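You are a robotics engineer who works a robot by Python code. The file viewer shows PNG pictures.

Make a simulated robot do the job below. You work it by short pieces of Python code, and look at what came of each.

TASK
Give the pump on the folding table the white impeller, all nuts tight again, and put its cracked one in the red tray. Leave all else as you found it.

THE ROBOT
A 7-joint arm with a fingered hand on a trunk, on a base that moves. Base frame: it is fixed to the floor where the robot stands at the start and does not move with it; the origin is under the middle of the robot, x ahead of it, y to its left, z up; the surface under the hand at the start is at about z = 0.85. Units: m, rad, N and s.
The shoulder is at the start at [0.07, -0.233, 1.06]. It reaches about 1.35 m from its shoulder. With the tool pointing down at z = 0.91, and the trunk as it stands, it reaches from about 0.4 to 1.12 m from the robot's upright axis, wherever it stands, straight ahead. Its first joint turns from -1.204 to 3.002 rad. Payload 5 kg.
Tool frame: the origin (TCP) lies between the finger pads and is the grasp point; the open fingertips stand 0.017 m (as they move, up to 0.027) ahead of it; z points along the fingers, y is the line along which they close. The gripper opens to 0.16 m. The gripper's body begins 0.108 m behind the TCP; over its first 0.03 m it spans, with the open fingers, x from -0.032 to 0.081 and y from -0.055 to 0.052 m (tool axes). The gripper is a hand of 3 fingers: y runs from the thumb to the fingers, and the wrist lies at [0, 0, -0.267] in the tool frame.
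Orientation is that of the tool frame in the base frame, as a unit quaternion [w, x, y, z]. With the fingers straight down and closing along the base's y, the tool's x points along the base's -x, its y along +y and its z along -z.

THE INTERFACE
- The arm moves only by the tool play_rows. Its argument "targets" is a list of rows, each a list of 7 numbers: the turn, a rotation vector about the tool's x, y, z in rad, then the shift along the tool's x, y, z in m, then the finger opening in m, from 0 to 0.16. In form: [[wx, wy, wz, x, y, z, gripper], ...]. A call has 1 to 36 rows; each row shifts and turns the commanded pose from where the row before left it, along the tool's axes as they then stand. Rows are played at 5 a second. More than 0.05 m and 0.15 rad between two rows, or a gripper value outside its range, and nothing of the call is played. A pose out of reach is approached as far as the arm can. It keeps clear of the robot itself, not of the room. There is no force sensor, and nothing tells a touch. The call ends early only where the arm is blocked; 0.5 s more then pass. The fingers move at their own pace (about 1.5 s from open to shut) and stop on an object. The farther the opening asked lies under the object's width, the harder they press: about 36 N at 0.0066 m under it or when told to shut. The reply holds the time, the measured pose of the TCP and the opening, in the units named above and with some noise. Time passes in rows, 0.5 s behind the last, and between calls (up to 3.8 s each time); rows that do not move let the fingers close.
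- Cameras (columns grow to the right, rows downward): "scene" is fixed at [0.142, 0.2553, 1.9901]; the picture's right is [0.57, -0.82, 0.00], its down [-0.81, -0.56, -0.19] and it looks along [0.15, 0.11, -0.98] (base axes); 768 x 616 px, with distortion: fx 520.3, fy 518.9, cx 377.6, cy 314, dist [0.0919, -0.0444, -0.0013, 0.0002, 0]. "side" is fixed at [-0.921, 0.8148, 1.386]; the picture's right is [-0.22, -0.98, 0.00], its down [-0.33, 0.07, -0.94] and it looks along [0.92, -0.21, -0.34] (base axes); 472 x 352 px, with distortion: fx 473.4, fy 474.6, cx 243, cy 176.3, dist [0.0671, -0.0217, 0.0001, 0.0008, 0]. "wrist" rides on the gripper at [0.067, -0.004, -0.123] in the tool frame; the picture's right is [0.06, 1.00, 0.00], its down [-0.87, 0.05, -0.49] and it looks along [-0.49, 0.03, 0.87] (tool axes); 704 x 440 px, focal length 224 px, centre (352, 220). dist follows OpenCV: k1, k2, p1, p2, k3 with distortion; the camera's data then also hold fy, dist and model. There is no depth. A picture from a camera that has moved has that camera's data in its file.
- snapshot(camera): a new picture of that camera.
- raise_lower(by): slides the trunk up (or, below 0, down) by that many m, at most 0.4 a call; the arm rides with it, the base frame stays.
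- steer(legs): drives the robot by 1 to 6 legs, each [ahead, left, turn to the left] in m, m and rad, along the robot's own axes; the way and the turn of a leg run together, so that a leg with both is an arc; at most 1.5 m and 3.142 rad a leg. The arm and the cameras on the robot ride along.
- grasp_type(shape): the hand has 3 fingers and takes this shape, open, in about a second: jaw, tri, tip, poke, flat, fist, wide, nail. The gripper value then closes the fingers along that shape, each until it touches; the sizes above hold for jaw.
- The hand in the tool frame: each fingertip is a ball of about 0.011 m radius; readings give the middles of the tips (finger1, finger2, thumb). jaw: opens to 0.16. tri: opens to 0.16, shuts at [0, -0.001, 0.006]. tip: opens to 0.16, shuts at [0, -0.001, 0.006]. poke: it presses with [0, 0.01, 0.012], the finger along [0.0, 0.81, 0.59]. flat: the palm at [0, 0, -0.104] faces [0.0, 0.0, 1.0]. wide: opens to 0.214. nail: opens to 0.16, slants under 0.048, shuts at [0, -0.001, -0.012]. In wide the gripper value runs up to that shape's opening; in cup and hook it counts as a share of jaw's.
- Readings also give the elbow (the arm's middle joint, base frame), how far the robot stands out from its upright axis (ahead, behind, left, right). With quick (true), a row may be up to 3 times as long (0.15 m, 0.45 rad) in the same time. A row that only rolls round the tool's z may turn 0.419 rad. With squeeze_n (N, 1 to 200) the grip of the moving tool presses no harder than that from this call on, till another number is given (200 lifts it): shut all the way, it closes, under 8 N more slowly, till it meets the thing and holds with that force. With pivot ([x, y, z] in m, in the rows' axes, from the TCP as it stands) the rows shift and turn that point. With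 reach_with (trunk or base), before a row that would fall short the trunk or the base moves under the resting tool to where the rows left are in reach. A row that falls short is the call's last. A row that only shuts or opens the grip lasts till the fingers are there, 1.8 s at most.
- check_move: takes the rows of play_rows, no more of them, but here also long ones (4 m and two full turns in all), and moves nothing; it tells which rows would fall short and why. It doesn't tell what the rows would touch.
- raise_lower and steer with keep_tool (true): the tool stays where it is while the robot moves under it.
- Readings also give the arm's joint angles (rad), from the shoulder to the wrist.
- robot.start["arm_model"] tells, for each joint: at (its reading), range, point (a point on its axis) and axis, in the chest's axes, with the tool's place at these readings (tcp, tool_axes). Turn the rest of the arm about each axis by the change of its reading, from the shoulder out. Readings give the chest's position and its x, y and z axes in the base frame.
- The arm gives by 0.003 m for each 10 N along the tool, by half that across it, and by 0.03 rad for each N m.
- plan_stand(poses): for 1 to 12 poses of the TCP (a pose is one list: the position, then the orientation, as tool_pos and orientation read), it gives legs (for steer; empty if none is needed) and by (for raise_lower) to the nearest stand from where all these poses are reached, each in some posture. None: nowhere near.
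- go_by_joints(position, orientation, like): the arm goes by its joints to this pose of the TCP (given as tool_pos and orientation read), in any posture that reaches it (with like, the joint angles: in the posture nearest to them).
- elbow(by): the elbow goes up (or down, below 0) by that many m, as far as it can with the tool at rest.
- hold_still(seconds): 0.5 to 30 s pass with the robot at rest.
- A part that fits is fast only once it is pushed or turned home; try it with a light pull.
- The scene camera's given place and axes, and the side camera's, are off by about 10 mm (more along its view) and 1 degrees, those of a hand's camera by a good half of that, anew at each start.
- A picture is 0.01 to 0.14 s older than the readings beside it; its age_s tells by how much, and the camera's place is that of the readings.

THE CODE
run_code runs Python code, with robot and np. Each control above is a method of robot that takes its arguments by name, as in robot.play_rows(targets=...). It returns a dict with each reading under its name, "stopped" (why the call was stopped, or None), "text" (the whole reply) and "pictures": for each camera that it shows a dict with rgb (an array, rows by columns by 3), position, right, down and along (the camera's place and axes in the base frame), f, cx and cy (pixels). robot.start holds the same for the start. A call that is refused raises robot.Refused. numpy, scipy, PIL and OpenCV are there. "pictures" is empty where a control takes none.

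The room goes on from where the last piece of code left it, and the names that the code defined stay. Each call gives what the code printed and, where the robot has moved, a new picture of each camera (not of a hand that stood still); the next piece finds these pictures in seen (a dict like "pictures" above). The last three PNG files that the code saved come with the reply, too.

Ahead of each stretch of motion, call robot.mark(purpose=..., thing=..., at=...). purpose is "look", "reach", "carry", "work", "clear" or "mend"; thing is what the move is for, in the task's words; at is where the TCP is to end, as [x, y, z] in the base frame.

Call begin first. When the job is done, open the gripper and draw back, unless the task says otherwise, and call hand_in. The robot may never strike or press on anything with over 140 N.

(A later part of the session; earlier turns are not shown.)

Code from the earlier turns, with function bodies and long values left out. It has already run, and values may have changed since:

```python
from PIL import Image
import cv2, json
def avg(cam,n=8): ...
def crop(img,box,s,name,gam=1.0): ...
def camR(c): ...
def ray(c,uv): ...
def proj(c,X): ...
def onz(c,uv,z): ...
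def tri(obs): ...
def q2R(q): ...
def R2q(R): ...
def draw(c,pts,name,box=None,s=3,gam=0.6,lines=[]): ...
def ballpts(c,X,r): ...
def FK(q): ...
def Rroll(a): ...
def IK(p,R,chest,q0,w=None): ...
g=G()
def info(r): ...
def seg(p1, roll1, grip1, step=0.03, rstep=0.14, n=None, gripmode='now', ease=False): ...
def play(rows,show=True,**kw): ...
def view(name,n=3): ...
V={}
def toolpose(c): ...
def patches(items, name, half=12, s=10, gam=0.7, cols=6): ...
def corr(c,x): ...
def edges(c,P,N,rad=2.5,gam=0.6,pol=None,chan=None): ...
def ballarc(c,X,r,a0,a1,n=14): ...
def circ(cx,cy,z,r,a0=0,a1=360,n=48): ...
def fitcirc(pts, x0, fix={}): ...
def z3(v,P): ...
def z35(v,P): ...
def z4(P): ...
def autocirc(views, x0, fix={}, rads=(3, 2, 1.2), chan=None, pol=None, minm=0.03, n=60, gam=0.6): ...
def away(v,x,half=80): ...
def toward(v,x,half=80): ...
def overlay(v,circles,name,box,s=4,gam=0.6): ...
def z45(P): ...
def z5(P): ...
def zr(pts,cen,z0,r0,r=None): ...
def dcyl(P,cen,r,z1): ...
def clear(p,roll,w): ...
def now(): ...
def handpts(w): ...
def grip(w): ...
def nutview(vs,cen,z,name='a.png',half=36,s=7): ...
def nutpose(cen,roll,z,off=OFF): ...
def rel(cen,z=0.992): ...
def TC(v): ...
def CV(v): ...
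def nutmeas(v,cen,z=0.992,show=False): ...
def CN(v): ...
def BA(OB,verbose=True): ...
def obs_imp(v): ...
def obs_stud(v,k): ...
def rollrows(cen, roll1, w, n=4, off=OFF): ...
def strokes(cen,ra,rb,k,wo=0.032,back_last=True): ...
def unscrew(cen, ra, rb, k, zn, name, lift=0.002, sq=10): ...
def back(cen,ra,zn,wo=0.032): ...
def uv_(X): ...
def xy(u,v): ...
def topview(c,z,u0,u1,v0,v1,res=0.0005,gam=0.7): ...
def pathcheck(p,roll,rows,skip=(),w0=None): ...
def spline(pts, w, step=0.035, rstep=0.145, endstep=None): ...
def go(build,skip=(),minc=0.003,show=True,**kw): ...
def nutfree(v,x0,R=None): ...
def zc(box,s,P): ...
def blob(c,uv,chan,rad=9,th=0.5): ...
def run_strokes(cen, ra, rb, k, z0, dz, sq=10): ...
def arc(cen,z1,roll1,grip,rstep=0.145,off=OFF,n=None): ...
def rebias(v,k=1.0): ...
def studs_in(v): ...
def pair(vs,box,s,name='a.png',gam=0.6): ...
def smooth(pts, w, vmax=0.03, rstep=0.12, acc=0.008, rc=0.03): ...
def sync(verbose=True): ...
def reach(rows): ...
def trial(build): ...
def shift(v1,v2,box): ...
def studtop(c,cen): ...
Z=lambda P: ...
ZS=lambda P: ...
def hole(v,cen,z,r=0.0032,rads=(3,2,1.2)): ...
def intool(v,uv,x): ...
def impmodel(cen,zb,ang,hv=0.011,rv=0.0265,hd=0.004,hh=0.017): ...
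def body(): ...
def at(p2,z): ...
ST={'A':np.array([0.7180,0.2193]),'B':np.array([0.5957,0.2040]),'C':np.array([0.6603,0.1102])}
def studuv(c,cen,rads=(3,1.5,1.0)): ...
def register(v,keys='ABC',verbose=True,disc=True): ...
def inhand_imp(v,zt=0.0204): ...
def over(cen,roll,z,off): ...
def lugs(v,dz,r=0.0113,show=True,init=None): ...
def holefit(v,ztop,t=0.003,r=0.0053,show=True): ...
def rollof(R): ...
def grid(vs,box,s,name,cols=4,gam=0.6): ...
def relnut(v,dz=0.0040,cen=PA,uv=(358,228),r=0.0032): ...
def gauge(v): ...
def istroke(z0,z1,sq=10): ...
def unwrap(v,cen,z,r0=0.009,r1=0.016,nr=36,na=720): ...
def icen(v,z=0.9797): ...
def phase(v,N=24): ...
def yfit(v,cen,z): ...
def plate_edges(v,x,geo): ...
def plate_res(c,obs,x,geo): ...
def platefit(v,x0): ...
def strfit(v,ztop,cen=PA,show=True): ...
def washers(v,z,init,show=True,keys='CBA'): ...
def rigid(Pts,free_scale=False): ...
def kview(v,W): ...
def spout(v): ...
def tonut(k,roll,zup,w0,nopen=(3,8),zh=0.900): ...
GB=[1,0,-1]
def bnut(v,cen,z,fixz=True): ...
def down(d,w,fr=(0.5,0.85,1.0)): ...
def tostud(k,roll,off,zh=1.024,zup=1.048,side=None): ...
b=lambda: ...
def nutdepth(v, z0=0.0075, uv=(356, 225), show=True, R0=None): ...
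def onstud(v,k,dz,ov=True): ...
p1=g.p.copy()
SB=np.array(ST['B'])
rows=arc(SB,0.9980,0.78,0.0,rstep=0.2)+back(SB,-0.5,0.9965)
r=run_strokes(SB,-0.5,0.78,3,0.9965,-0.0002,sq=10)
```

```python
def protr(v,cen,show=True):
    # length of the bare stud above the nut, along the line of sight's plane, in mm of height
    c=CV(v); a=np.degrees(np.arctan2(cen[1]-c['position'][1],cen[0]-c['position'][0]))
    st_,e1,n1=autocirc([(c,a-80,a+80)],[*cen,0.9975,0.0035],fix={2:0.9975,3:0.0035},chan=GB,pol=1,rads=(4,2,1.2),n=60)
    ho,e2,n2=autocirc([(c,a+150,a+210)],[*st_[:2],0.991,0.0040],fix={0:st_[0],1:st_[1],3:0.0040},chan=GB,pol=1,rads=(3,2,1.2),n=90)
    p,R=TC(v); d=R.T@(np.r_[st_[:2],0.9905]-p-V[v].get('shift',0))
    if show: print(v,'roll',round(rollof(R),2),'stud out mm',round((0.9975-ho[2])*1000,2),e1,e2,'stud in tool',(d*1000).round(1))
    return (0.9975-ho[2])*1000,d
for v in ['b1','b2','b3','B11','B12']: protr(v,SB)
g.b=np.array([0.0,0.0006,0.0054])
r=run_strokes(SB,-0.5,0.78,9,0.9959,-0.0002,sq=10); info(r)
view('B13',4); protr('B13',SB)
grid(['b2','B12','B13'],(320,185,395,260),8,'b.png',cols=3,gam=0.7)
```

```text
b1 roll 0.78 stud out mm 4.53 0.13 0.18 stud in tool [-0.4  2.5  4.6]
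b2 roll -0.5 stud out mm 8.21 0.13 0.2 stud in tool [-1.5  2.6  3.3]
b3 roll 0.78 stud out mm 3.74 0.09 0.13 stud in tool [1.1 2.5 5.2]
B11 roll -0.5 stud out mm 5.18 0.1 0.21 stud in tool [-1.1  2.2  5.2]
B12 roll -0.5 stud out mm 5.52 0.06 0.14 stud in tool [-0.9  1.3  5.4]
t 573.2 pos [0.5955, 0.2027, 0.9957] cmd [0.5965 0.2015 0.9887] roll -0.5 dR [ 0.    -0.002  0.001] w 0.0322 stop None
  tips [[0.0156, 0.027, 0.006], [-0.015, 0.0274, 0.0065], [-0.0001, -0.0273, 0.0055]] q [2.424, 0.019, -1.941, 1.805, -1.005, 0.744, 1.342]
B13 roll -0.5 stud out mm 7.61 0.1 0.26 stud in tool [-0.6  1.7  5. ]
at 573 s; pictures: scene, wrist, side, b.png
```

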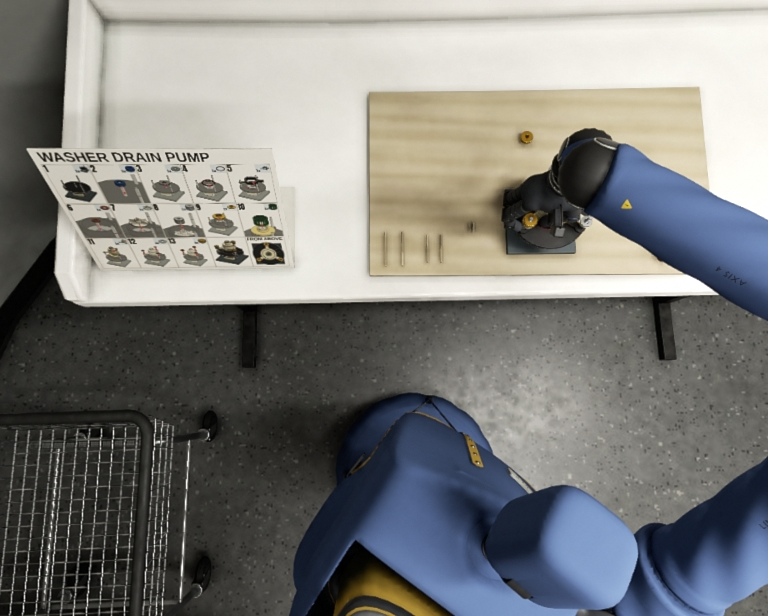

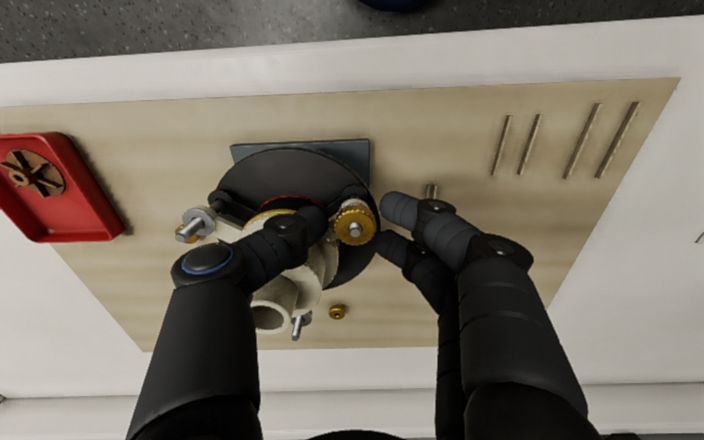

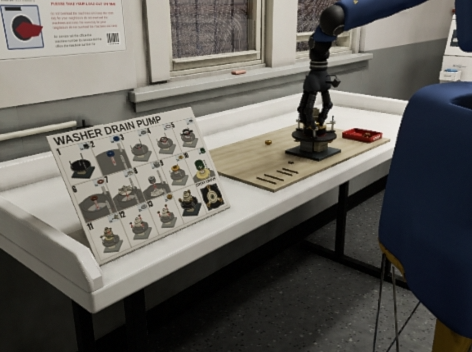

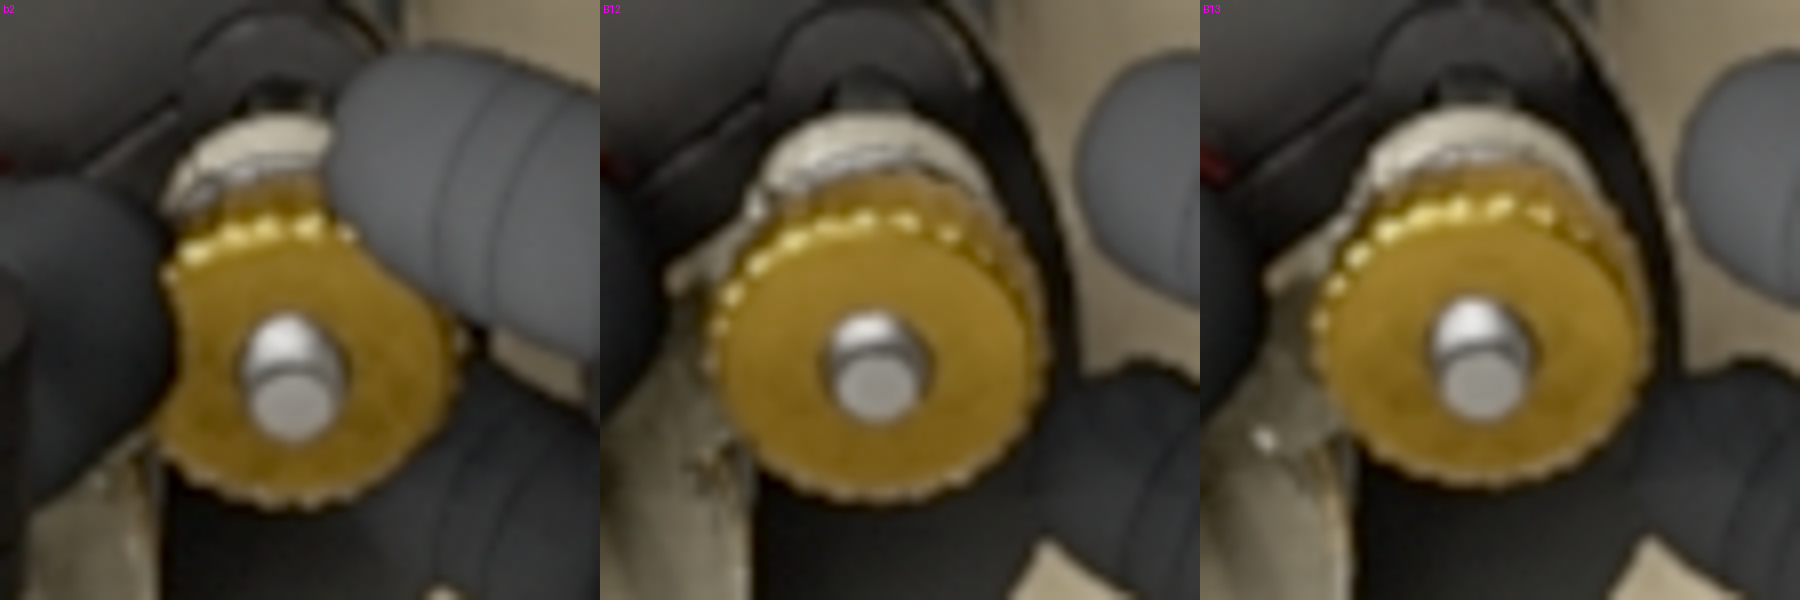

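```python
def bphase(v,cen,N=24,z=0.9903,show=True):
    c=CV(v); a=np.degrees(np.arctan2(cen[1]-c['position'][1],cen[0]-c['position'][0]))
    st_,e1,n1=autocirc([(c,a-80,a+80)],[*cen,0.9975,0.0035],fix={2:0.9975,3:0.0035},chan=GB,pol=1,rads=(4,2,1.2),n=60)
    U,ro=unwrap(v,st_[:2],z,0.010,0.017); s=U[10:22].mean((0,2)); A=np.linspace(-np.pi,np.pi,720,endpoint=False)
    s=s-np.convolve(np.r_[s[-15:],s,s[:15]],np.ones(31)/31,'valid'); w=np.clip(1-(np.abs(A+0.1)/1.15)**4,0,1)
    sp=[abs((s*w*np.exp(-1j*n*A)).sum()) for n in range(18,32)]
    zz=(s*w*np.exp(-1j*N*A)).sum(); ph=-np.angle(zz)/N; P=2*np.pi/N
    if show: print(v,'roll',round(ro,3),'phase world',round((ph+ro)%P,3),'tool',round(ph%P,3),'amp',round(abs(zz),1),'best N',np.argmax(sp)+18)
    return U,(ph+ro)%P
def strip(Us,name='a.png'): Image.fromarray((np.clip(np.vstack([u[:,180:540] for u in Us]),0,1)*255).astype(np.uint8)).resize((1440,130*len(Us)),Image.BICUBIC).save(name)
Us=[bphase(v,SB)[0] for v in ['B12','B13']]
g.b=np.array([-0.0003,0.0007,0.0068])
def stroke1(cen,ra,rb,z,sq,name,rs=0.22):
    rows=[]
    if abs(g.p[2]+g.b[2]-z)>0.0008: rows+=seg(nutpose(cen,ra,z),ra,0.032,n=1)
    rows+=grip(0.0)+arc(cen,z,rb,0.0,rstep=rs)
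    r=play(rows,quick=True,squeeze_n=sq)
    r=play(back(cen,ra,z),quick=True,show=False)
    view(name,4); protr(name,cen); return bphase(name,cen)
for i in range(2):
    Us.append(stroke1(SB,-0.5,0.78,0.9935,14,'B%d'%(14+i))[0])
strip(Us)
```

```text
B12 roll -0.495 phase world 0.175 tool 0.147 amp 1.3 best N 22
B13 roll -0.501 phase world 0.093 tool 0.071 amp 7.8 best N 24
t 575.5 pos [0.5928, 0.2052, 0.9934] cmd [0.5944 0.2017 0.9867] roll 0.78 dR [ 0.    -0.004  0.   ] w 0.0148 stop None
  tips [[0.015, 0.0127, 0.0039], [-0.0149, 0.02, 0.0076], [0.0005, -0.0193, 0.0043]] q [2.304, 0.047, -1.792, 1.789, -1.211, 0.663, 2.567]
B14 roll -0.49 stud out mm 7.9 0.09 0.15 stud in tool [0.4 2.4 2.2]
B14 roll -0.495 phase world 0.234 tool 0.205 amp 6.8 best N 25
t 580.2 pos [0.5929, 0.2029, 0.9923] cmd [0.5944 0.2017 0.9867] roll 0.78 dR [ 0.003  0.001 -0.001] w 0.0175 stop None
  tips [[0.015, 0.0167, 0.006], [-0.0146, 0.021, 0.0077], [0.0007, -0.0214, 0.005]] q [2.295, 0.049, -1.787, 1.787, -1.22, 0.663, 2.562]
B15 roll -0.5 stud out mm 8.31 0.07 0.16 stud in tool [-0.4  2.5  3.2]
B15 roll -0.499 phase world 0.086 tool 0.061 amp 6.6 best N 25
at 583 s; pictures: scene, wrist, side, a.png
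```

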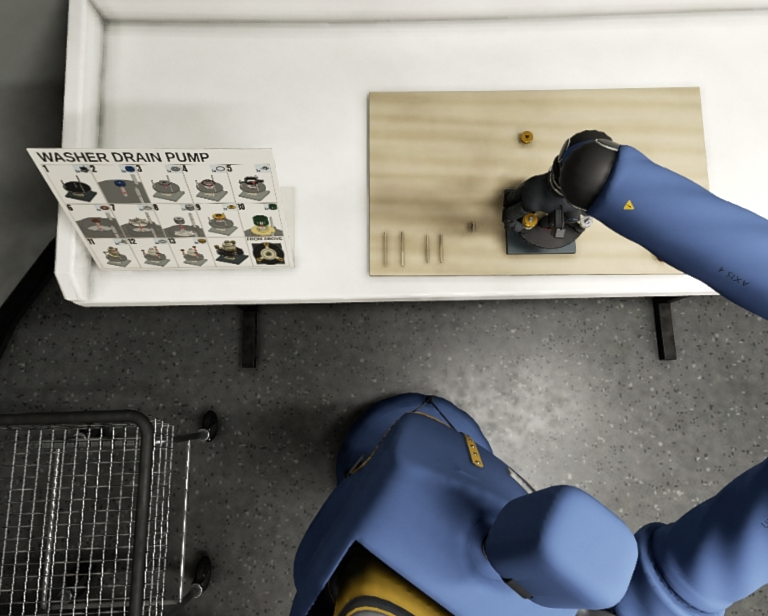

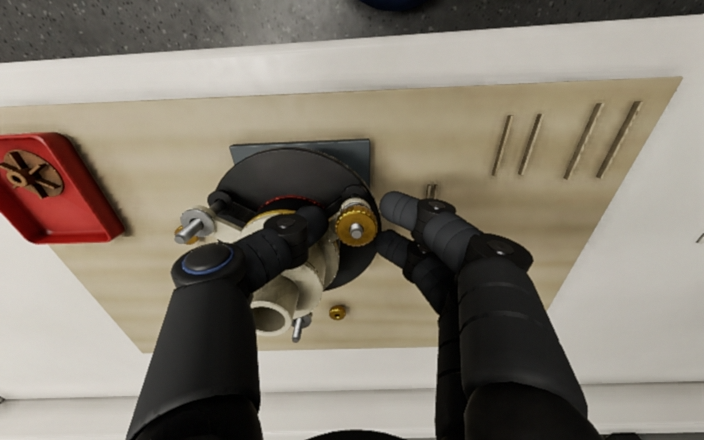

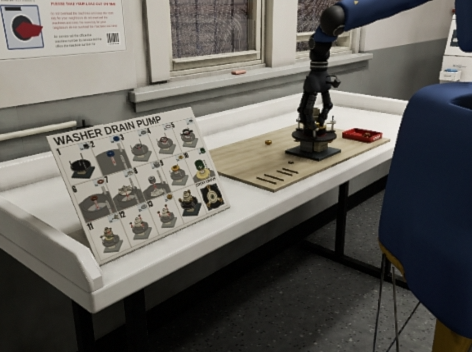

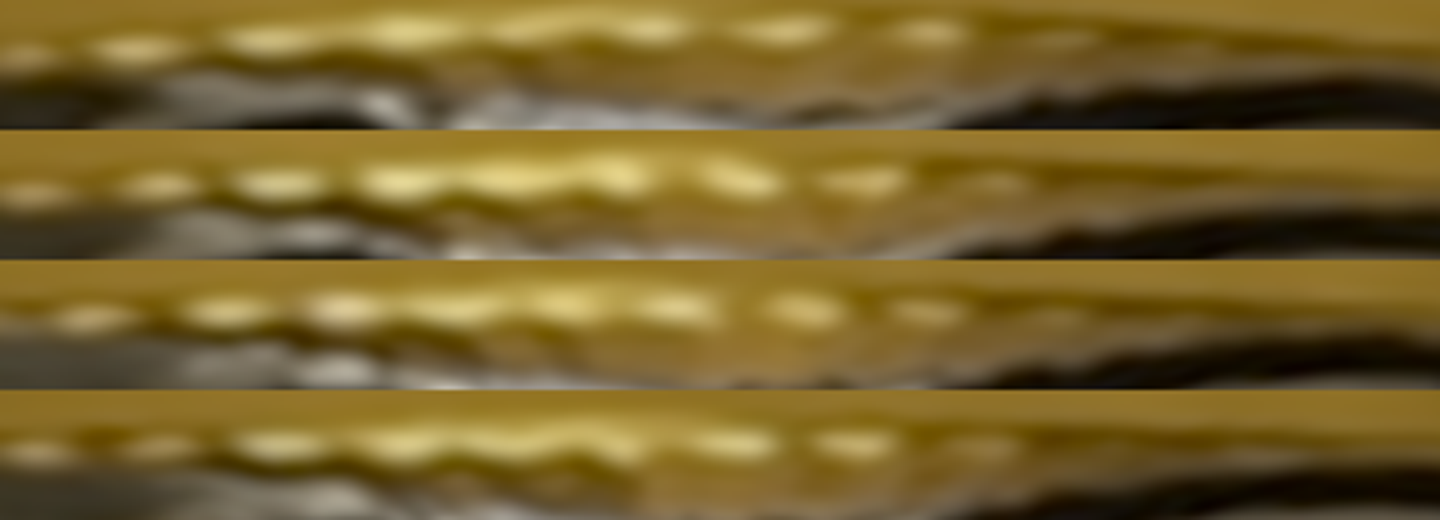

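```python
Us=Us[-1:]
Us.append(stroke1(SB,-0.5,0.68,0.9935,18,'B16')[0])
strip(Us)
```

```text
t 584.8 pos [0.593, 0.2033, 0.9932] cmd [0.5946 0.2016 0.9867] roll 0.68 dR [ 0.003 -0.003 -0.003] w 0.0176 stop None
  tips [[0.0151, 0.0169, 0.0054], [-0.0152, 0.0185, 0.0071], [0.0007, -0.0201, 0.0051]] q [2.306, 0.047, -1.799, 1.789, -1.204, 0.668, 2.468]
Traceback (most recent call last):
  File "code168", line 6, in protr
    ho,e2,n2=autocirc([(c,a+150,a+210)],[*st_[:2],0.991,0.0040],fix={0:st_[0],1:st_[1],3:0.0040},chan=GB,pol=1,rads=(3,2,1.2),n=90)
             ~~~~~~~~^^^^^^^^^^^^^^^^^^^^^^^^^^^^^^^^^^^^^^^^^^^^^^^^^^^^^^^^^^^^^^^^^^^^^^^^^^^^^^^^^^^^^^^^^^^^^^^^^^^^^^^^^^^^^^
  File "code14", line 13, in autocirc
    x,e=fitcirc(pts,x,fix)
        ~~~~~~~^^^^^^^^^^^
  File "code13", line 33, in fitcirc
    s=least_squares(f,np.array(x0,float)[free],loss='soft_l1',f_scale=0.25,x_scale=0.001); return full(s.x),np.sqrt(np.mean(s.fun**2))
  File "code13", line 32, in f
    x=full(y); X=O+D*((x[2]-O[:,2])/D[:,2])[:,None]; return (np.hypot(X[:,0]-x[0],X[:,1]-x[1])-x[3])*1000
                            ~^^^^^
IndexError: too many indices for array: array is 1-dimensional, but 2 were indexed
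at 587 s; pictures: scene, wrist, side
```

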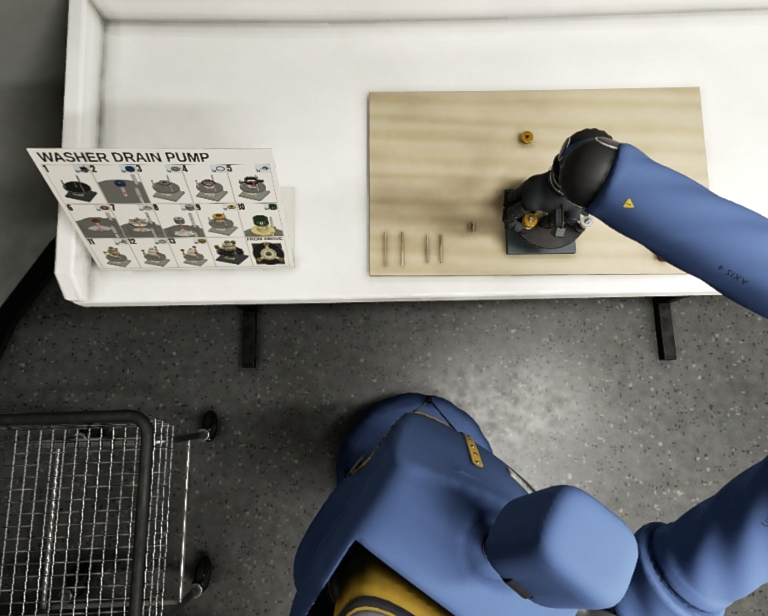

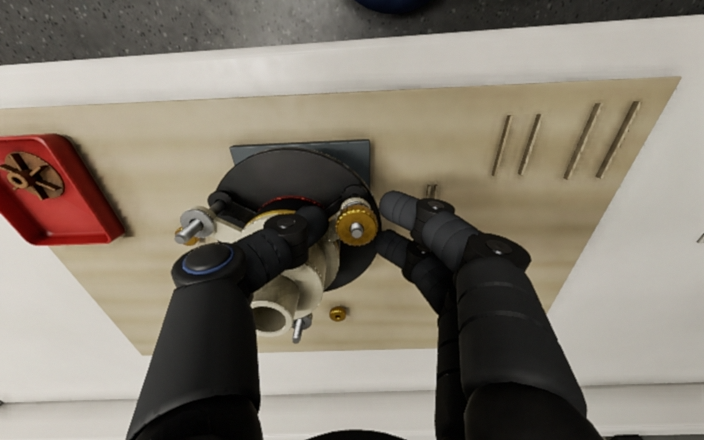

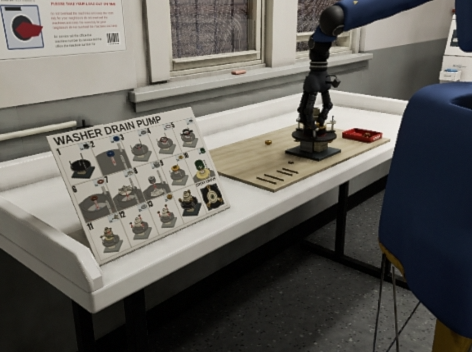

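```python
def studtop(v,cen):
    c=CV(v); a=np.degrees(np.arctan2(cen[1]-c['position'][1],cen[0]-c['position'][0]))
    im=(c['rgb']/255.)**0.6; gold=im[...,0]-im[...,2]; u0=proj(c,[*cen,0.995])[0]
    ys,xs_=np.mgrid[int(u0[1])-16:int(u0[1])+17,int(u0[0])-13:int(u0[0])+14]
    from scipy.ndimage import label
    m=(gold[ys,xs_]<0.12)&(im[ys,xs_].mean(-1)>0.35); L,n=label(m); k=L[14:20,11:16].ravel(); k=np.bincount(k[k>0]).argmax(); mm=L==k
    X=onz(c,(xs_[mm].mean()+0.5,ys[mm].max()-3.8),0.9975)
    st_,e1,n1=autocirc([(c,a-75,a+75)],[*X,0.0035],fix={2:0.9975,3:0.0035},chan=GB,pol=1,rads=(2,1.5,1.2),n=60)
    zn=(ys[mm].min(),xs_[mm].mean()+0.5)
    return c,a,st_,e1,zn
def protr(v,cen,show=True):
    c,a,st_,e1,zn=studtop(v,cen)
    zs=np.arange(0.985,0.9975,0.0001); near=st_[:2]-0.004*np.array([np.cos(np.radians(a)),np.sin(np.radians(a))])
    z0=zs[np.argmin(np.abs(proj(c,np.c_[np.tile(near,(len(zs),1)),zs])[:,1]-zn[0]))]
    ho,e2,n2=autocirc([(c,a+150,a+210)],[*st_[:2],z0,0.0040],fix={0:st_[0],1:st_[1],3:0.0040},chan=GB,pol=1,rads=(2,1.5,1.5),n=90)
    p,R=TC(v); d=R.T@(np.r_[st_[:2],0.9905]-p-V[v].get('shift',0))
    if show: print(v,'roll',round(rollof(R),2),'stud out mm',round((0.9975-ho[2])*1000,2),e1,e2,'stud in tool',(d*1000).round(1))
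    return (0.9975-ho[2])*1000,d
def bphase(v,cen,N=24,z=0.9903,show=True):
    c,a,st_,e1,zn=studtop(v,cen)
    U,ro=unwrap(v,st_[:2],z,0.010,0.017); s=U[10:22].mean((0,2)); A=np.linspace(-np.pi,np.pi,720,endpoint=False)
    s=s-np.convolve(np.r_[s[-15:],s,s[:15]],np.ones(31)/31,'valid'); w=np.clip(1-(np.abs(A+0.1)/1.15)**4,0,1)
    zz=(s*w*np.exp(-1j*N*A)).sum(); ph=-np.angle(zz)/N; P=2*np.pi/N
    if show: print(v,'roll',round(ro,3),'phase world',round((ph+ro)%P,3),'tool',round(ph%P,3),'amp',round(abs(zz),1))
    return U,(ph+ro)%P
Us=[]
for v in ['b1','b2','B13','B14','B15','B16']:
    protr(v,SB); Us.append(bphase(v,SB)[0])
strip(Us[2:])
grid(['b2','B15','B16'],(320,185,395,260),8,'b.png',cols=3,gam=0.7)
```

```text
b1 roll 0.78 stud out mm 4.52 0.11 0.19 stud in tool [-0.4  2.5  4.6]
b1 roll 0.783 phase world 0.144 tool 0.146 amp 5.9
b2 roll -0.5 stud out mm 8.16 0.12 0.18 stud in tool [-1.4  2.6  3.3]
b2 roll -0.502 phase world 0.068 tool 0.047 amp 6.7
B13 roll -0.5 stud out mm 7.61 0.09 0.25 stud in tool [-0.6  1.7  5. ]
B13 roll -0.501 phase world 0.094 tool 0.071 amp 7.8
B14 roll -0.49 stud out mm 7.9 0.1 0.15 stud in tool [0.4 2.4 2.2]
B14 roll -0.495 phase world 0.233 tool 0.204 amp 6.8
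B15 roll -0.5 stud out mm 8.33 0.08 0.17 stud in tool [-0.4  2.5  3.2]
B15 roll -0.499 phase world 0.084 tool 0.059 amp 6.5
B16 roll -0.5 stud out mm 8.49 0.08 0.22 stud in tool [-0.   2.6  3.2]
B16 roll -0.497 phase world 0.068 tool 0.041 amp 6.6
at 587 s; pictures: a.png, b.png
```

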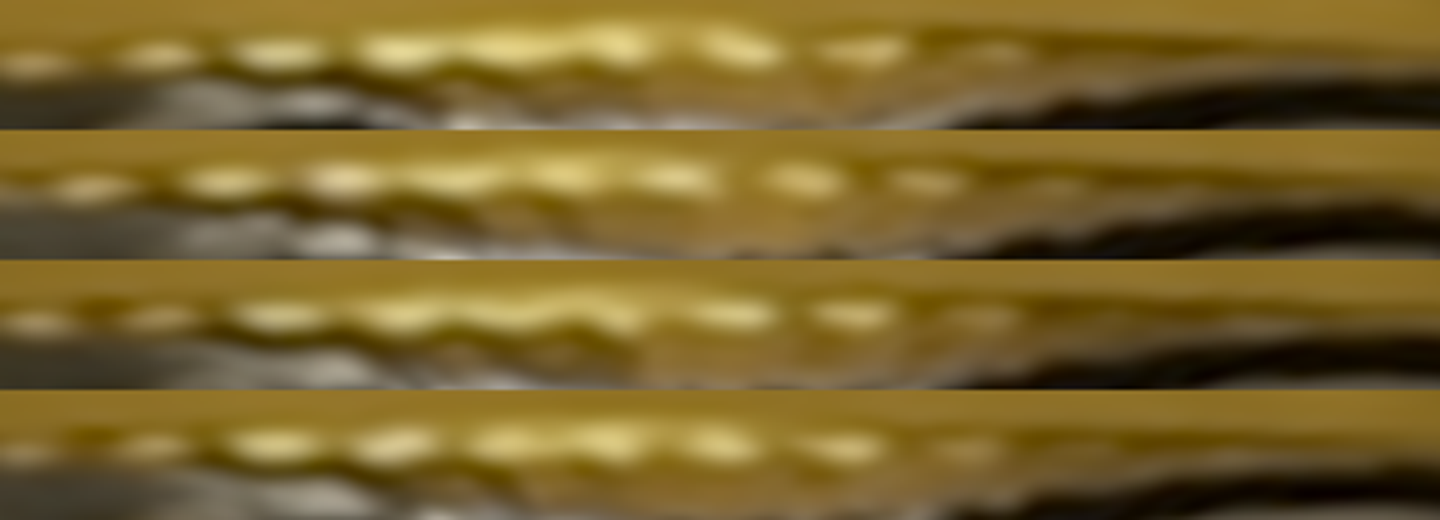

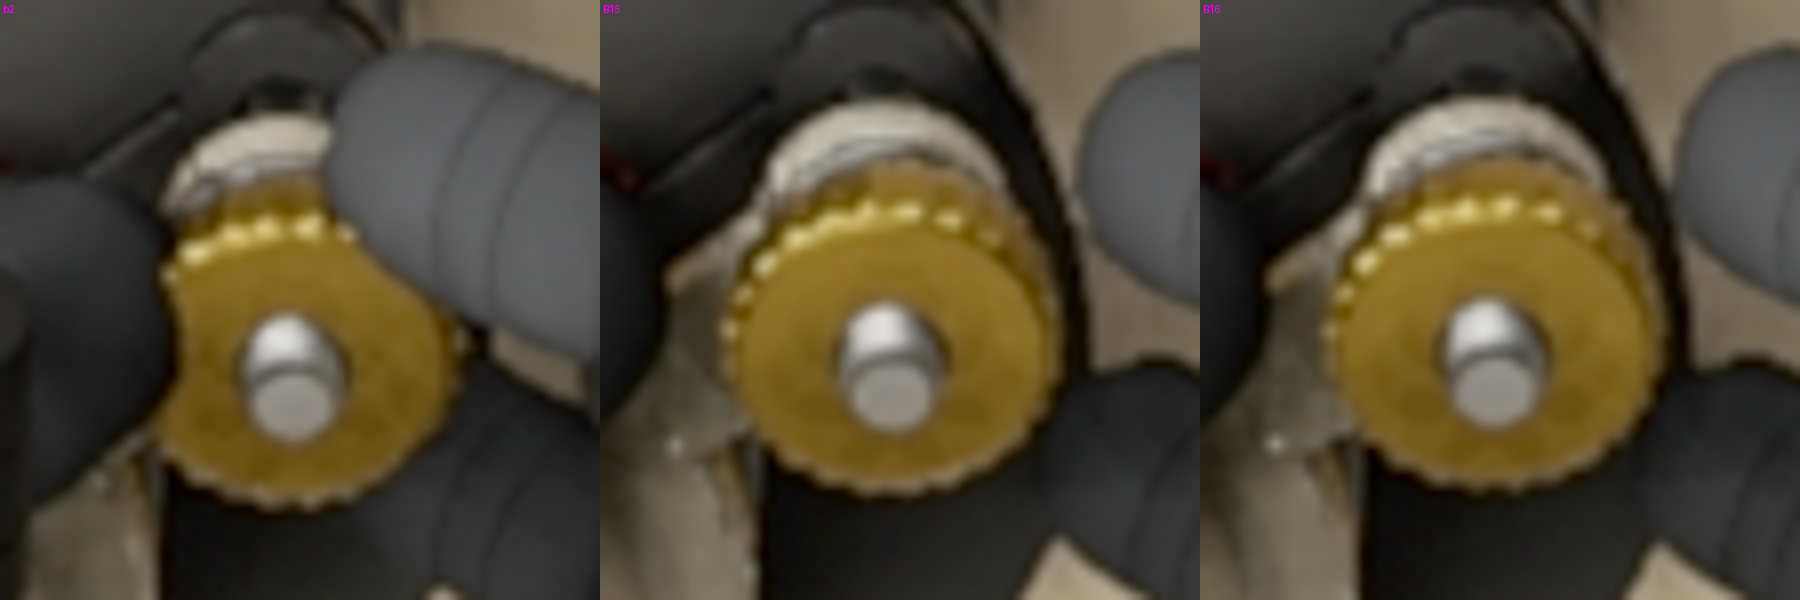

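```python
Us=Us[-1:]
Us.append(stroke1(SB,-0.5,0.28,0.9935,18,'B17',rs=0.14)[0])
strip(Us)
```

```text
t 589.3 pos [0.5942, 0.2017, 0.9929] cmd [0.5953 0.2012 0.9867] roll 0.28 dR [ 0.002  0.002 -0.007] w 0.0179 stop None
  tips [[0.0146, 0.0186, 0.0065], [-0.0153, 0.0175, 0.0053], [-0.0002, -0.0201, 0.0033]] q [2.337, 0.042, -1.838, 1.792, -1.155, 0.691, 2.082]
B17 roll -0.5 stud out mm 8.44 0.07 0.3 stud in tool [0.4 2.4 3.4]
B17 roll -0.497 phase world 0.243 tool 0.216 amp 5.9
at 591 s; pictures: scene, wrist, side, a.png
```

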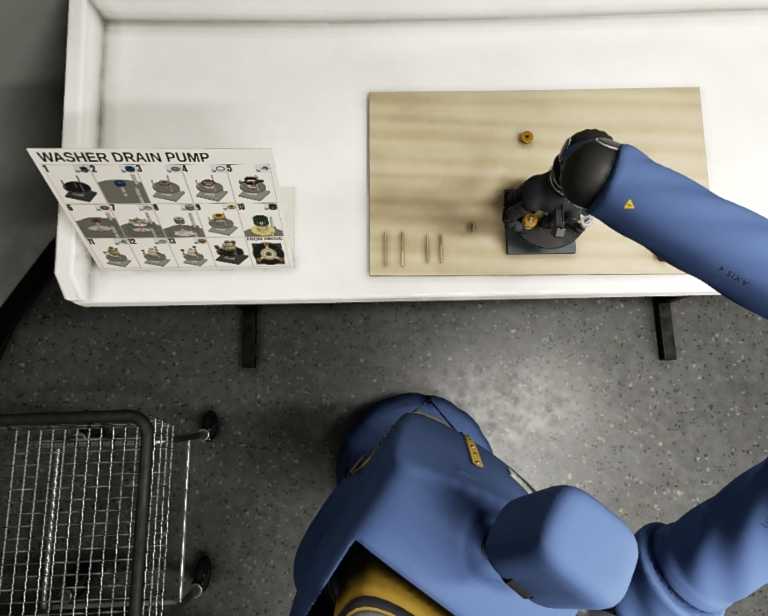

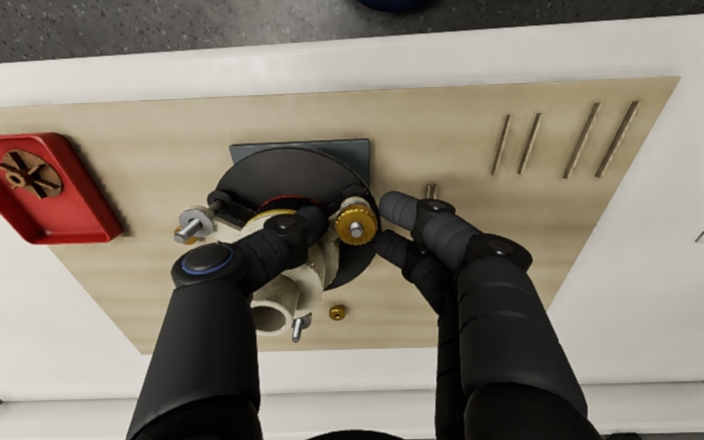

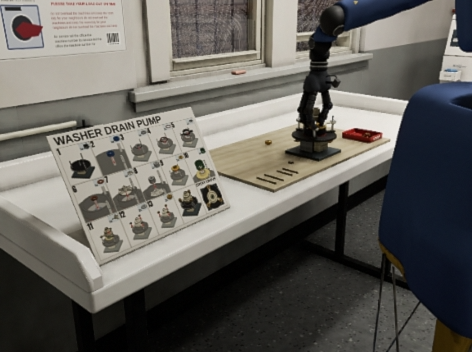

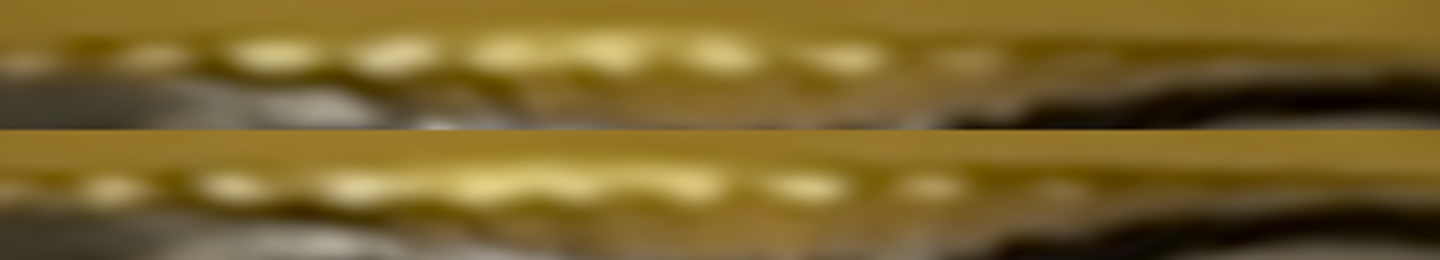

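```python
def until_tight(cen,ra,rb,z,sq,pre,i0,ph0,nmax=4):
    Us=[]
    for i in range(nmax):
        U,ph=stroke1(cen,ra,rb,z,sq,'%s%d'%(pre,i0+i),rs=0.2); Us.append(U)
        d=(ph-ph0+0.04)%(2*np.pi/24)-0.04; print('   knurl moved (mod rib)',round(d,3)); ph0=ph
        if abs(d)<0.03: break
    strip(Us); return ph0
phB=until_tight(SB,-0.5,0.75,0.9933,18,'B',18,0.243,nmax=2)
```

```text
t 593.9 pos [0.5931, 0.2021, 0.9948] cmd [0.5945 0.2017 0.9865] roll 0.75 dR [ 0.004 -0.001 -0.004] w 0.0174 stop None
  tips [[0.0152, 0.0143, 0.0038], [-0.0148, 0.0209, 0.0067], [0.0004, -0.0164, 0.0033]] q [2.297, 0.049, -1.787, 1.789, -1.222, 0.663, 2.538]
B18 roll -0.5 stud out mm 9.19 0.11 0.2 stud in tool [-1.6  3.   3.5]
B18 roll -0.495 phase world 0.141 tool 0.113 amp 5.5
   knurl moved (mod rib) 0.16
t 599.0 pos [0.5922, 0.2034, 0.9943] cmd [0.5945 0.2017 0.9865] roll 0.75 dR [ 0.004 -0.006 -0.006] w 0.0175 stop None
  tips [[0.0153, 0.0128, 0.0027], [-0.0155, 0.019, 0.0048], [0.0005, -0.0157, 0.0034]] q [2.295, 0.051, -1.784, 1.791, -1.223, 0.658, 2.538]
B19 roll -0.49 stud out mm 9.06 0.07 0.16 stud in tool [-1.1  2.6  3.4]
B19 roll -0.492 phase world 0.024 tool 0.254 amp 5.7
   knurl moved (mod rib) 0.144
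at 601 s; pictures: scene, wrist, side, a.png
```

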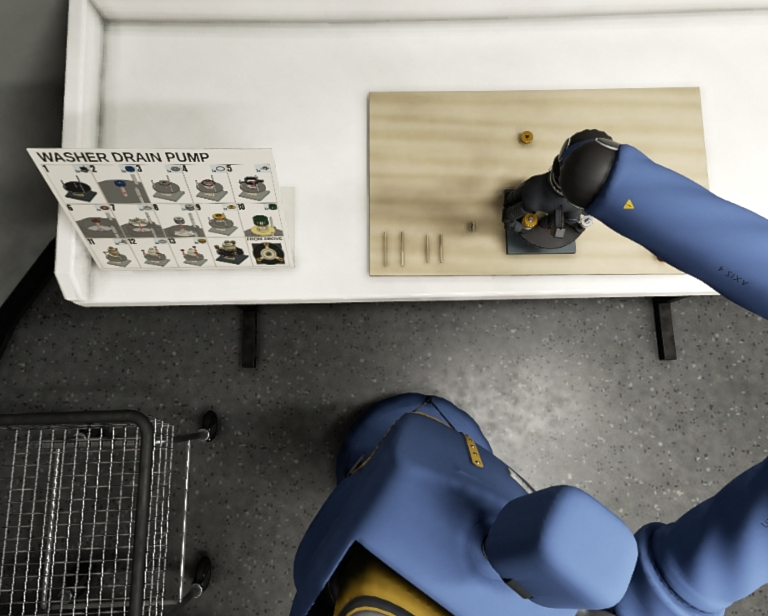

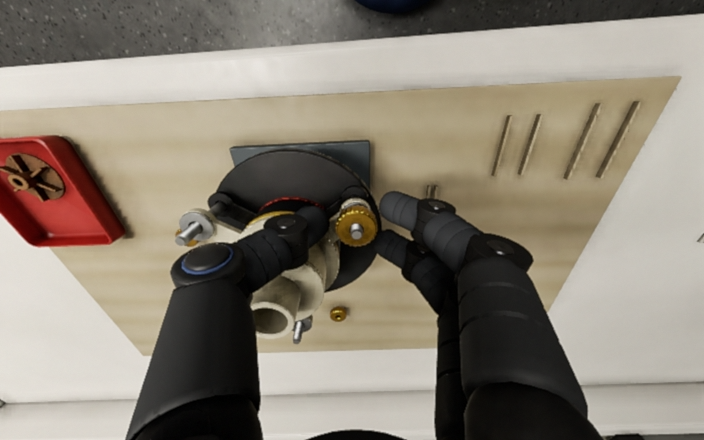

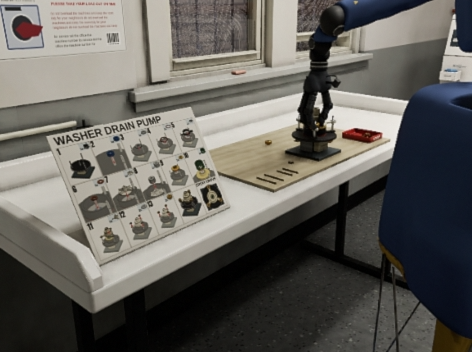

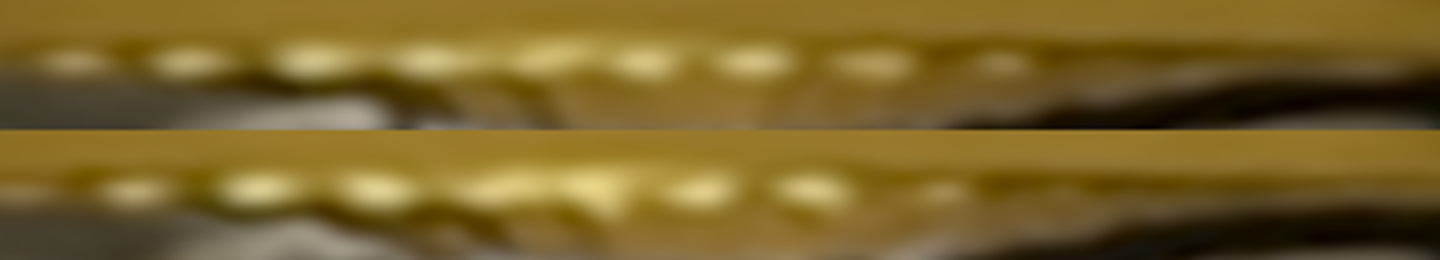

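```python
grid(['b2','B13','B16','B17','B18','B19'],(160,180,400,360),2.6,'a.png',cols=3,gam=0.7)
S2=avg('side',10); crop(S2['rgb'],(280,100,350,160),14,'b.png',0.7)
for v in ['b2','B12','B13','B14','B15','B16','B17','B18','B19']:
    c=CV(v); 
    try:
        U=studuv(c,ST['C'])[0]; X=onz(c,U,0.9972); best=None
        for z in (0.978,0.982,0.986):
            x,e,n=autocirc([(c,0,360)],[*X[:2],z,0.011],fix={3:0.011,0:X[0],1:X[1]},n=48,chan=None,rads=(2,1.5,1.2))
            if best is None or e<best[1]: best=(x,e,n)
        print(v,'washer C z',best[0][2].round(4),best[1],best[2])
    except Exception as ex: print(v,ex)
```

```text
b2 washer C z 0.9857 0.49 13
B12 washer C z 0.9817 0.48 16
B13 washer C z 0.9776 0.42 35
B14 washer C z 0.9773 0.47 32
B15 washer C z 0.9773 0.44 28
B16 washer C z 0.9819 0.49 16
B17 washer C z 0.9815 0.43 19
B18 washer C z 0.9806 0.39 28
B19 washer C z 0.9789 0.44 27
at 601 s; pictures: a.png, b.png
```

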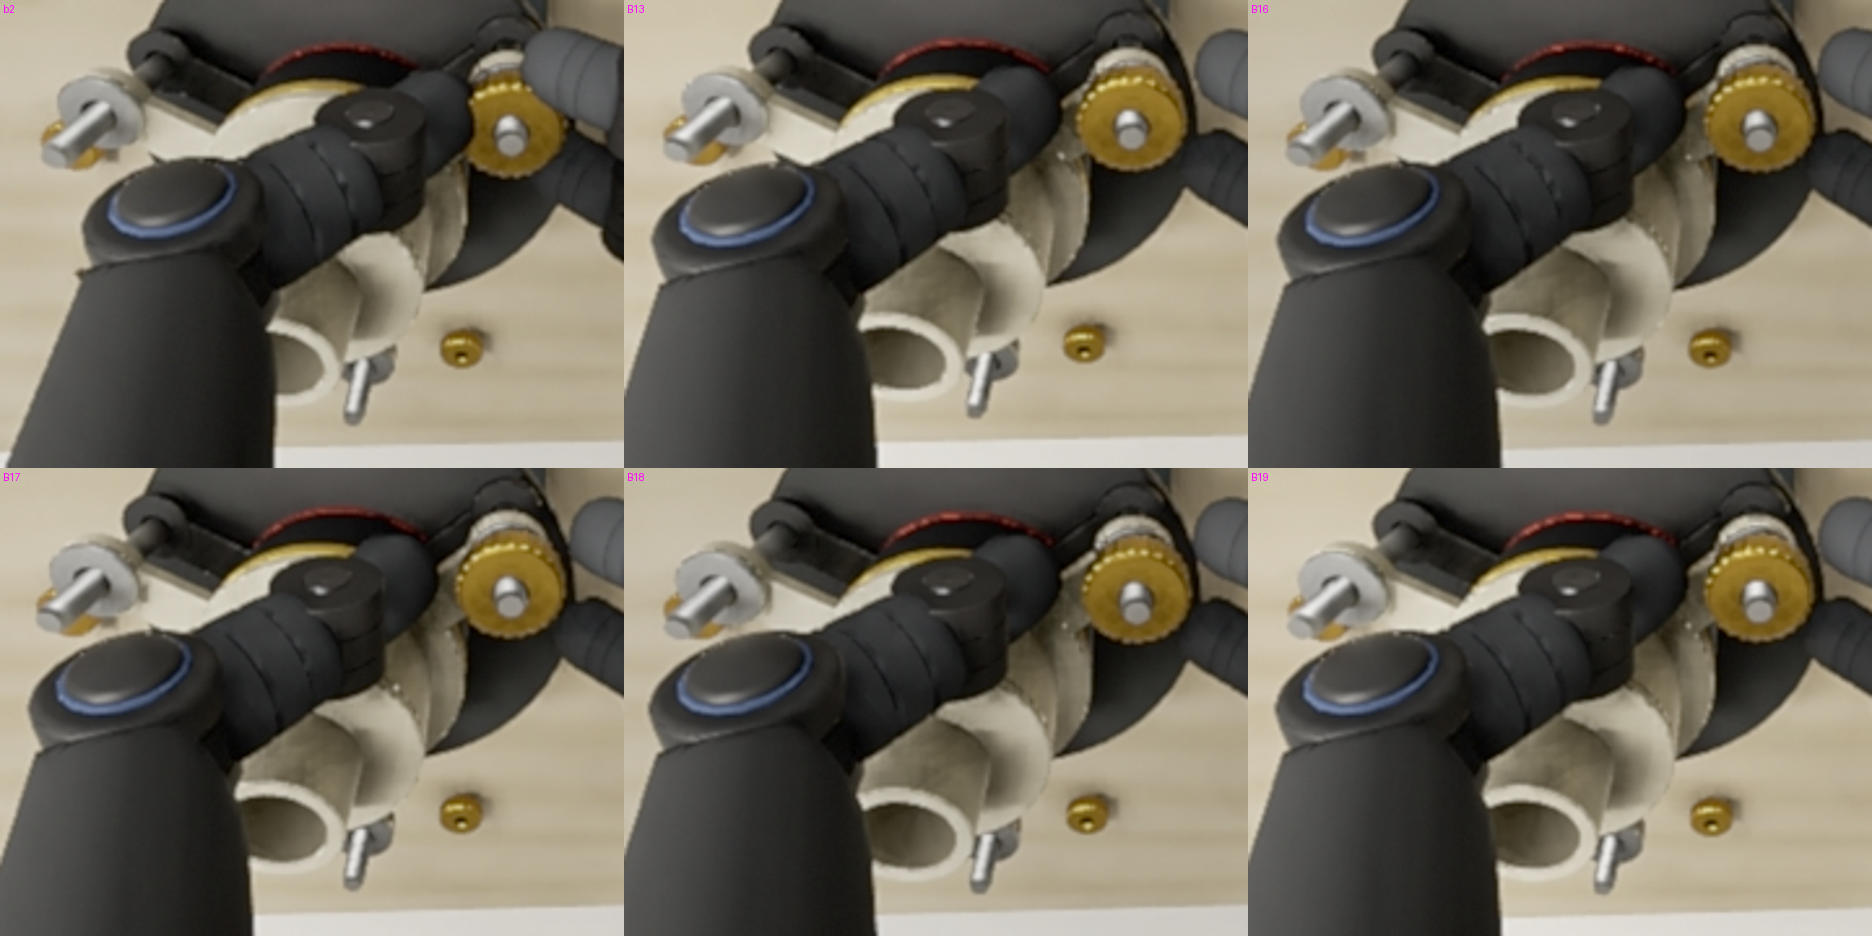

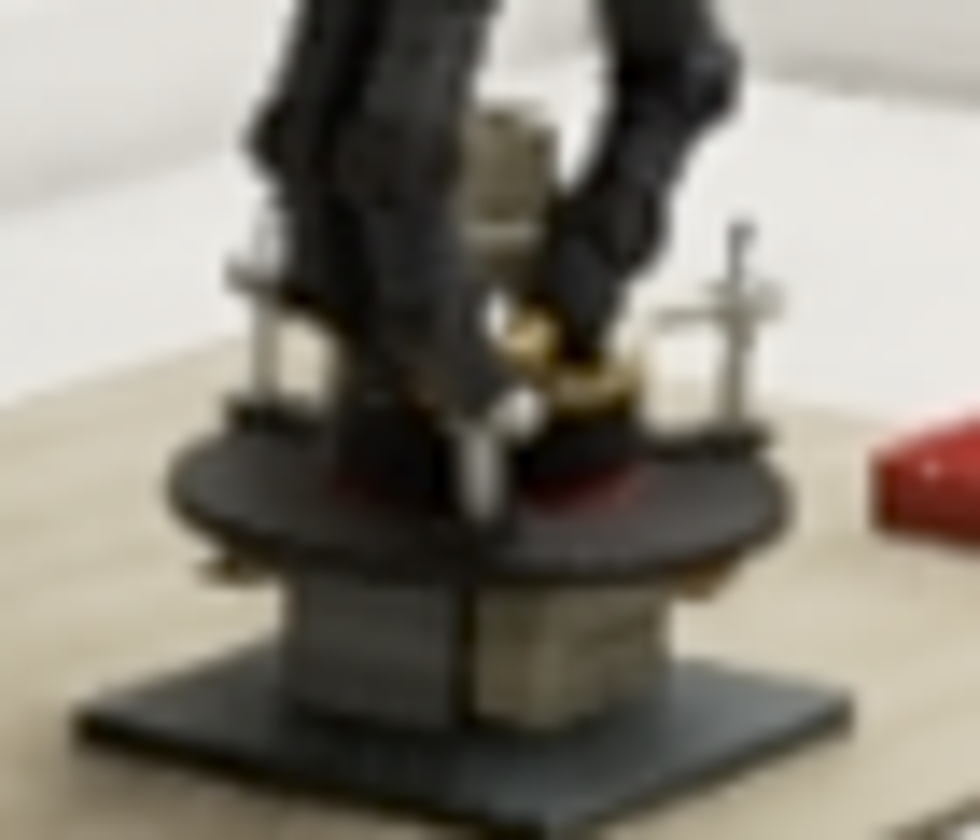

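```python
def warp_to(v,ref,z):
    # view v re-rendered as seen from ref for a horizontal plane at z
    c=CV(v); cr=CV(ref); pts=np.array([[200,200],[400,200],[400,330],[200,330]],float)
    Q=np.array([proj(c,onz(cr,p_,z))[0] for p_ in pts]); H=cv2.getPerspectiveTransform(np.float32(pts-0.5),np.float32(Q-0.5))
    return cv2.warpPerspective(cv2.cvtColor(c['rgb'],cv2.COLOR_RGB2GRAY).astype(np.float32),H,(704,440),flags=cv2.INTER_CUBIC|cv2.WARP_INVERSE_MAP)
def ecc(a,b_,box):
    t=a[box[1]:box[3],box[0]:box[2]]; Wm=np.array([[1,0,box[0]],[0,1,box[1]]],np.float32)
    cc,Wm=cv2.findTransformECC(t,b_,Wm,cv2.MOTION_TRANSLATION,(3,100,1e-5),None,1); return (Wm[:,2]-box[:2])
def lift(v,ref='B13'):
    a=warp_to(ref,ref,0.978); 
    s_l=ecc(a,warp_to(v,ref,0.976),(190,203,222,216)); s_h=ecc(a,warp_to(v,ref,0.942),(204,186,238,203)); s_t=ecc(a,warp_to(v,ref,0.9975),(171,232,186,248))
    s_sp=ecc(a,warp_to(v,ref,1.03),(262,316,290,338)); s_ta=ecc(a,warp_to(v,ref,0.9975),(288,332,304,345))
    print(v,'lug C vs its stud px',(s_l-(0.38*s_h+0.62*s_t)).round(2),'spout vs stud A',(s_sp-s_ta).round(2))
for v in ['B11','B12','B13','B14','B15','B16','B17','B18','B19']: lift(v)
c=CV('B13'); print('px per mm of lift at C',(proj(c,[*ST['C'],0.979])-proj(c,[*ST['C'],0.978])).round(2))
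```

```text
B11 lug C vs its stud px [-0.01 -0.12] spout vs stud A [0.41 0.24]
B12 lug C vs its stud px [ 0.19 -0.02] spout vs stud A [ 0.2  -0.25]
B13 lug C vs its stud px [0. 0.] spout vs stud A [0. 0.]
B14 lug C vs its stud px [-0.17 -0.73] spout vs stud A [-0.14 -1.05]
B15 lug C vs its stud px [-0.1  -0.29] spout vs stud A [ 0.14 -0.19]
B16 lug C vs its stud px [-0.36  0.02] spout vs stud A [ 0.52 -0.5 ]
B17 lug C vs its stud px [-0.43  0.48] spout vs stud A [1.21 0.37]
B18 lug C vs its stud px [-0.62  0.44] spout vs stud A [1.4  0.52]
B19 lug C vs its stud px [-0.72  0.71] spout vs stud A [1.67 0.69]
px per mm of lift at C [[-0.82  0.7 ]]
at 601 s; pictures: none, as the robot has not moved
```

```python
robot.mark(purpose='mend',thing='brass nut',at=[float(SB[0]),float(SB[1]),0.9935])
g.b=np.array([-0.0004,0.0009,0.0072])
rows=[]
for i in range(4):
    rows+=arc(SB,0.9932,0.68,0.032,rstep=0.33)+grip(0.0)+arc(SB,0.9933,-0.5,0.0,rstep=0.3)+grip(0.032)
    if i==1: r=play(rows,quick=True,squeeze_n=15); rows=[]; view('B20',4); protr('B20',SB); bphase('B20',SB); lift('B20')
r=play(rows,quick=True,squeeze_n=12)
view('B21',6); protr('B21',SB); bphase('B21',SB); lift('B21')
grid(['B13','B19','B21'],(160,180,400,360),2.6,'a.png',cols=3,gam=0.7)
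```

```text
t 608.3 pos [0.5952, 0.203, 0.9931] cmd [0.5969 0.2012 0.9861] roll -0.5 dR [ 0.002  0.    -0.007] w 0.0324 stop None
  tips [[0.0149, 0.0255, 0.0057], [-0.015, 0.0261, 0.0056], [0.0001, -0.027, 0.0033]] q [2.409, 0.023, -1.925, 1.801, -1.028, 0.737, 1.342]
B20 roll -0.49 stud out mm 8.75 0.1 0.23 stud in tool [-0.5  2.1  2.6]
B20 roll -0.492 phase world 0.167 tool 0.136 amp 7.4
B20 lug C vs its stud px [-0.23  0.06] spout vs stud A [ 1.85 -0.15]
t 615.3 pos [0.595, 0.2027, 0.9929] cmd [0.5969 0.2012 0.9861] roll -0.5 dR [ 0.001  0.004 -0.009] w 0.031 stop None
  tips [[0.0149, 0.0255, 0.0057], [-0.0148, 0.0266, 0.0069], [-0.0003, -0.028, 0.0053]] q [2.407, 0.023, -1.925, 1.801, -1.028, 0.738, 1.347]
B21 roll -0.49 stud out mm 8.1 0.11 0.12 stud in tool [-0.8  2.1  2.5]
B21 roll -0.489 phase world 0.074 tool 0.039 amp 7.4
B21 lug C vs its stud px [-0.41 -0.99] spout vs stud A [ 1.   -0.54]
at 615 s; pictures: scene, wrist, side, a.png
```

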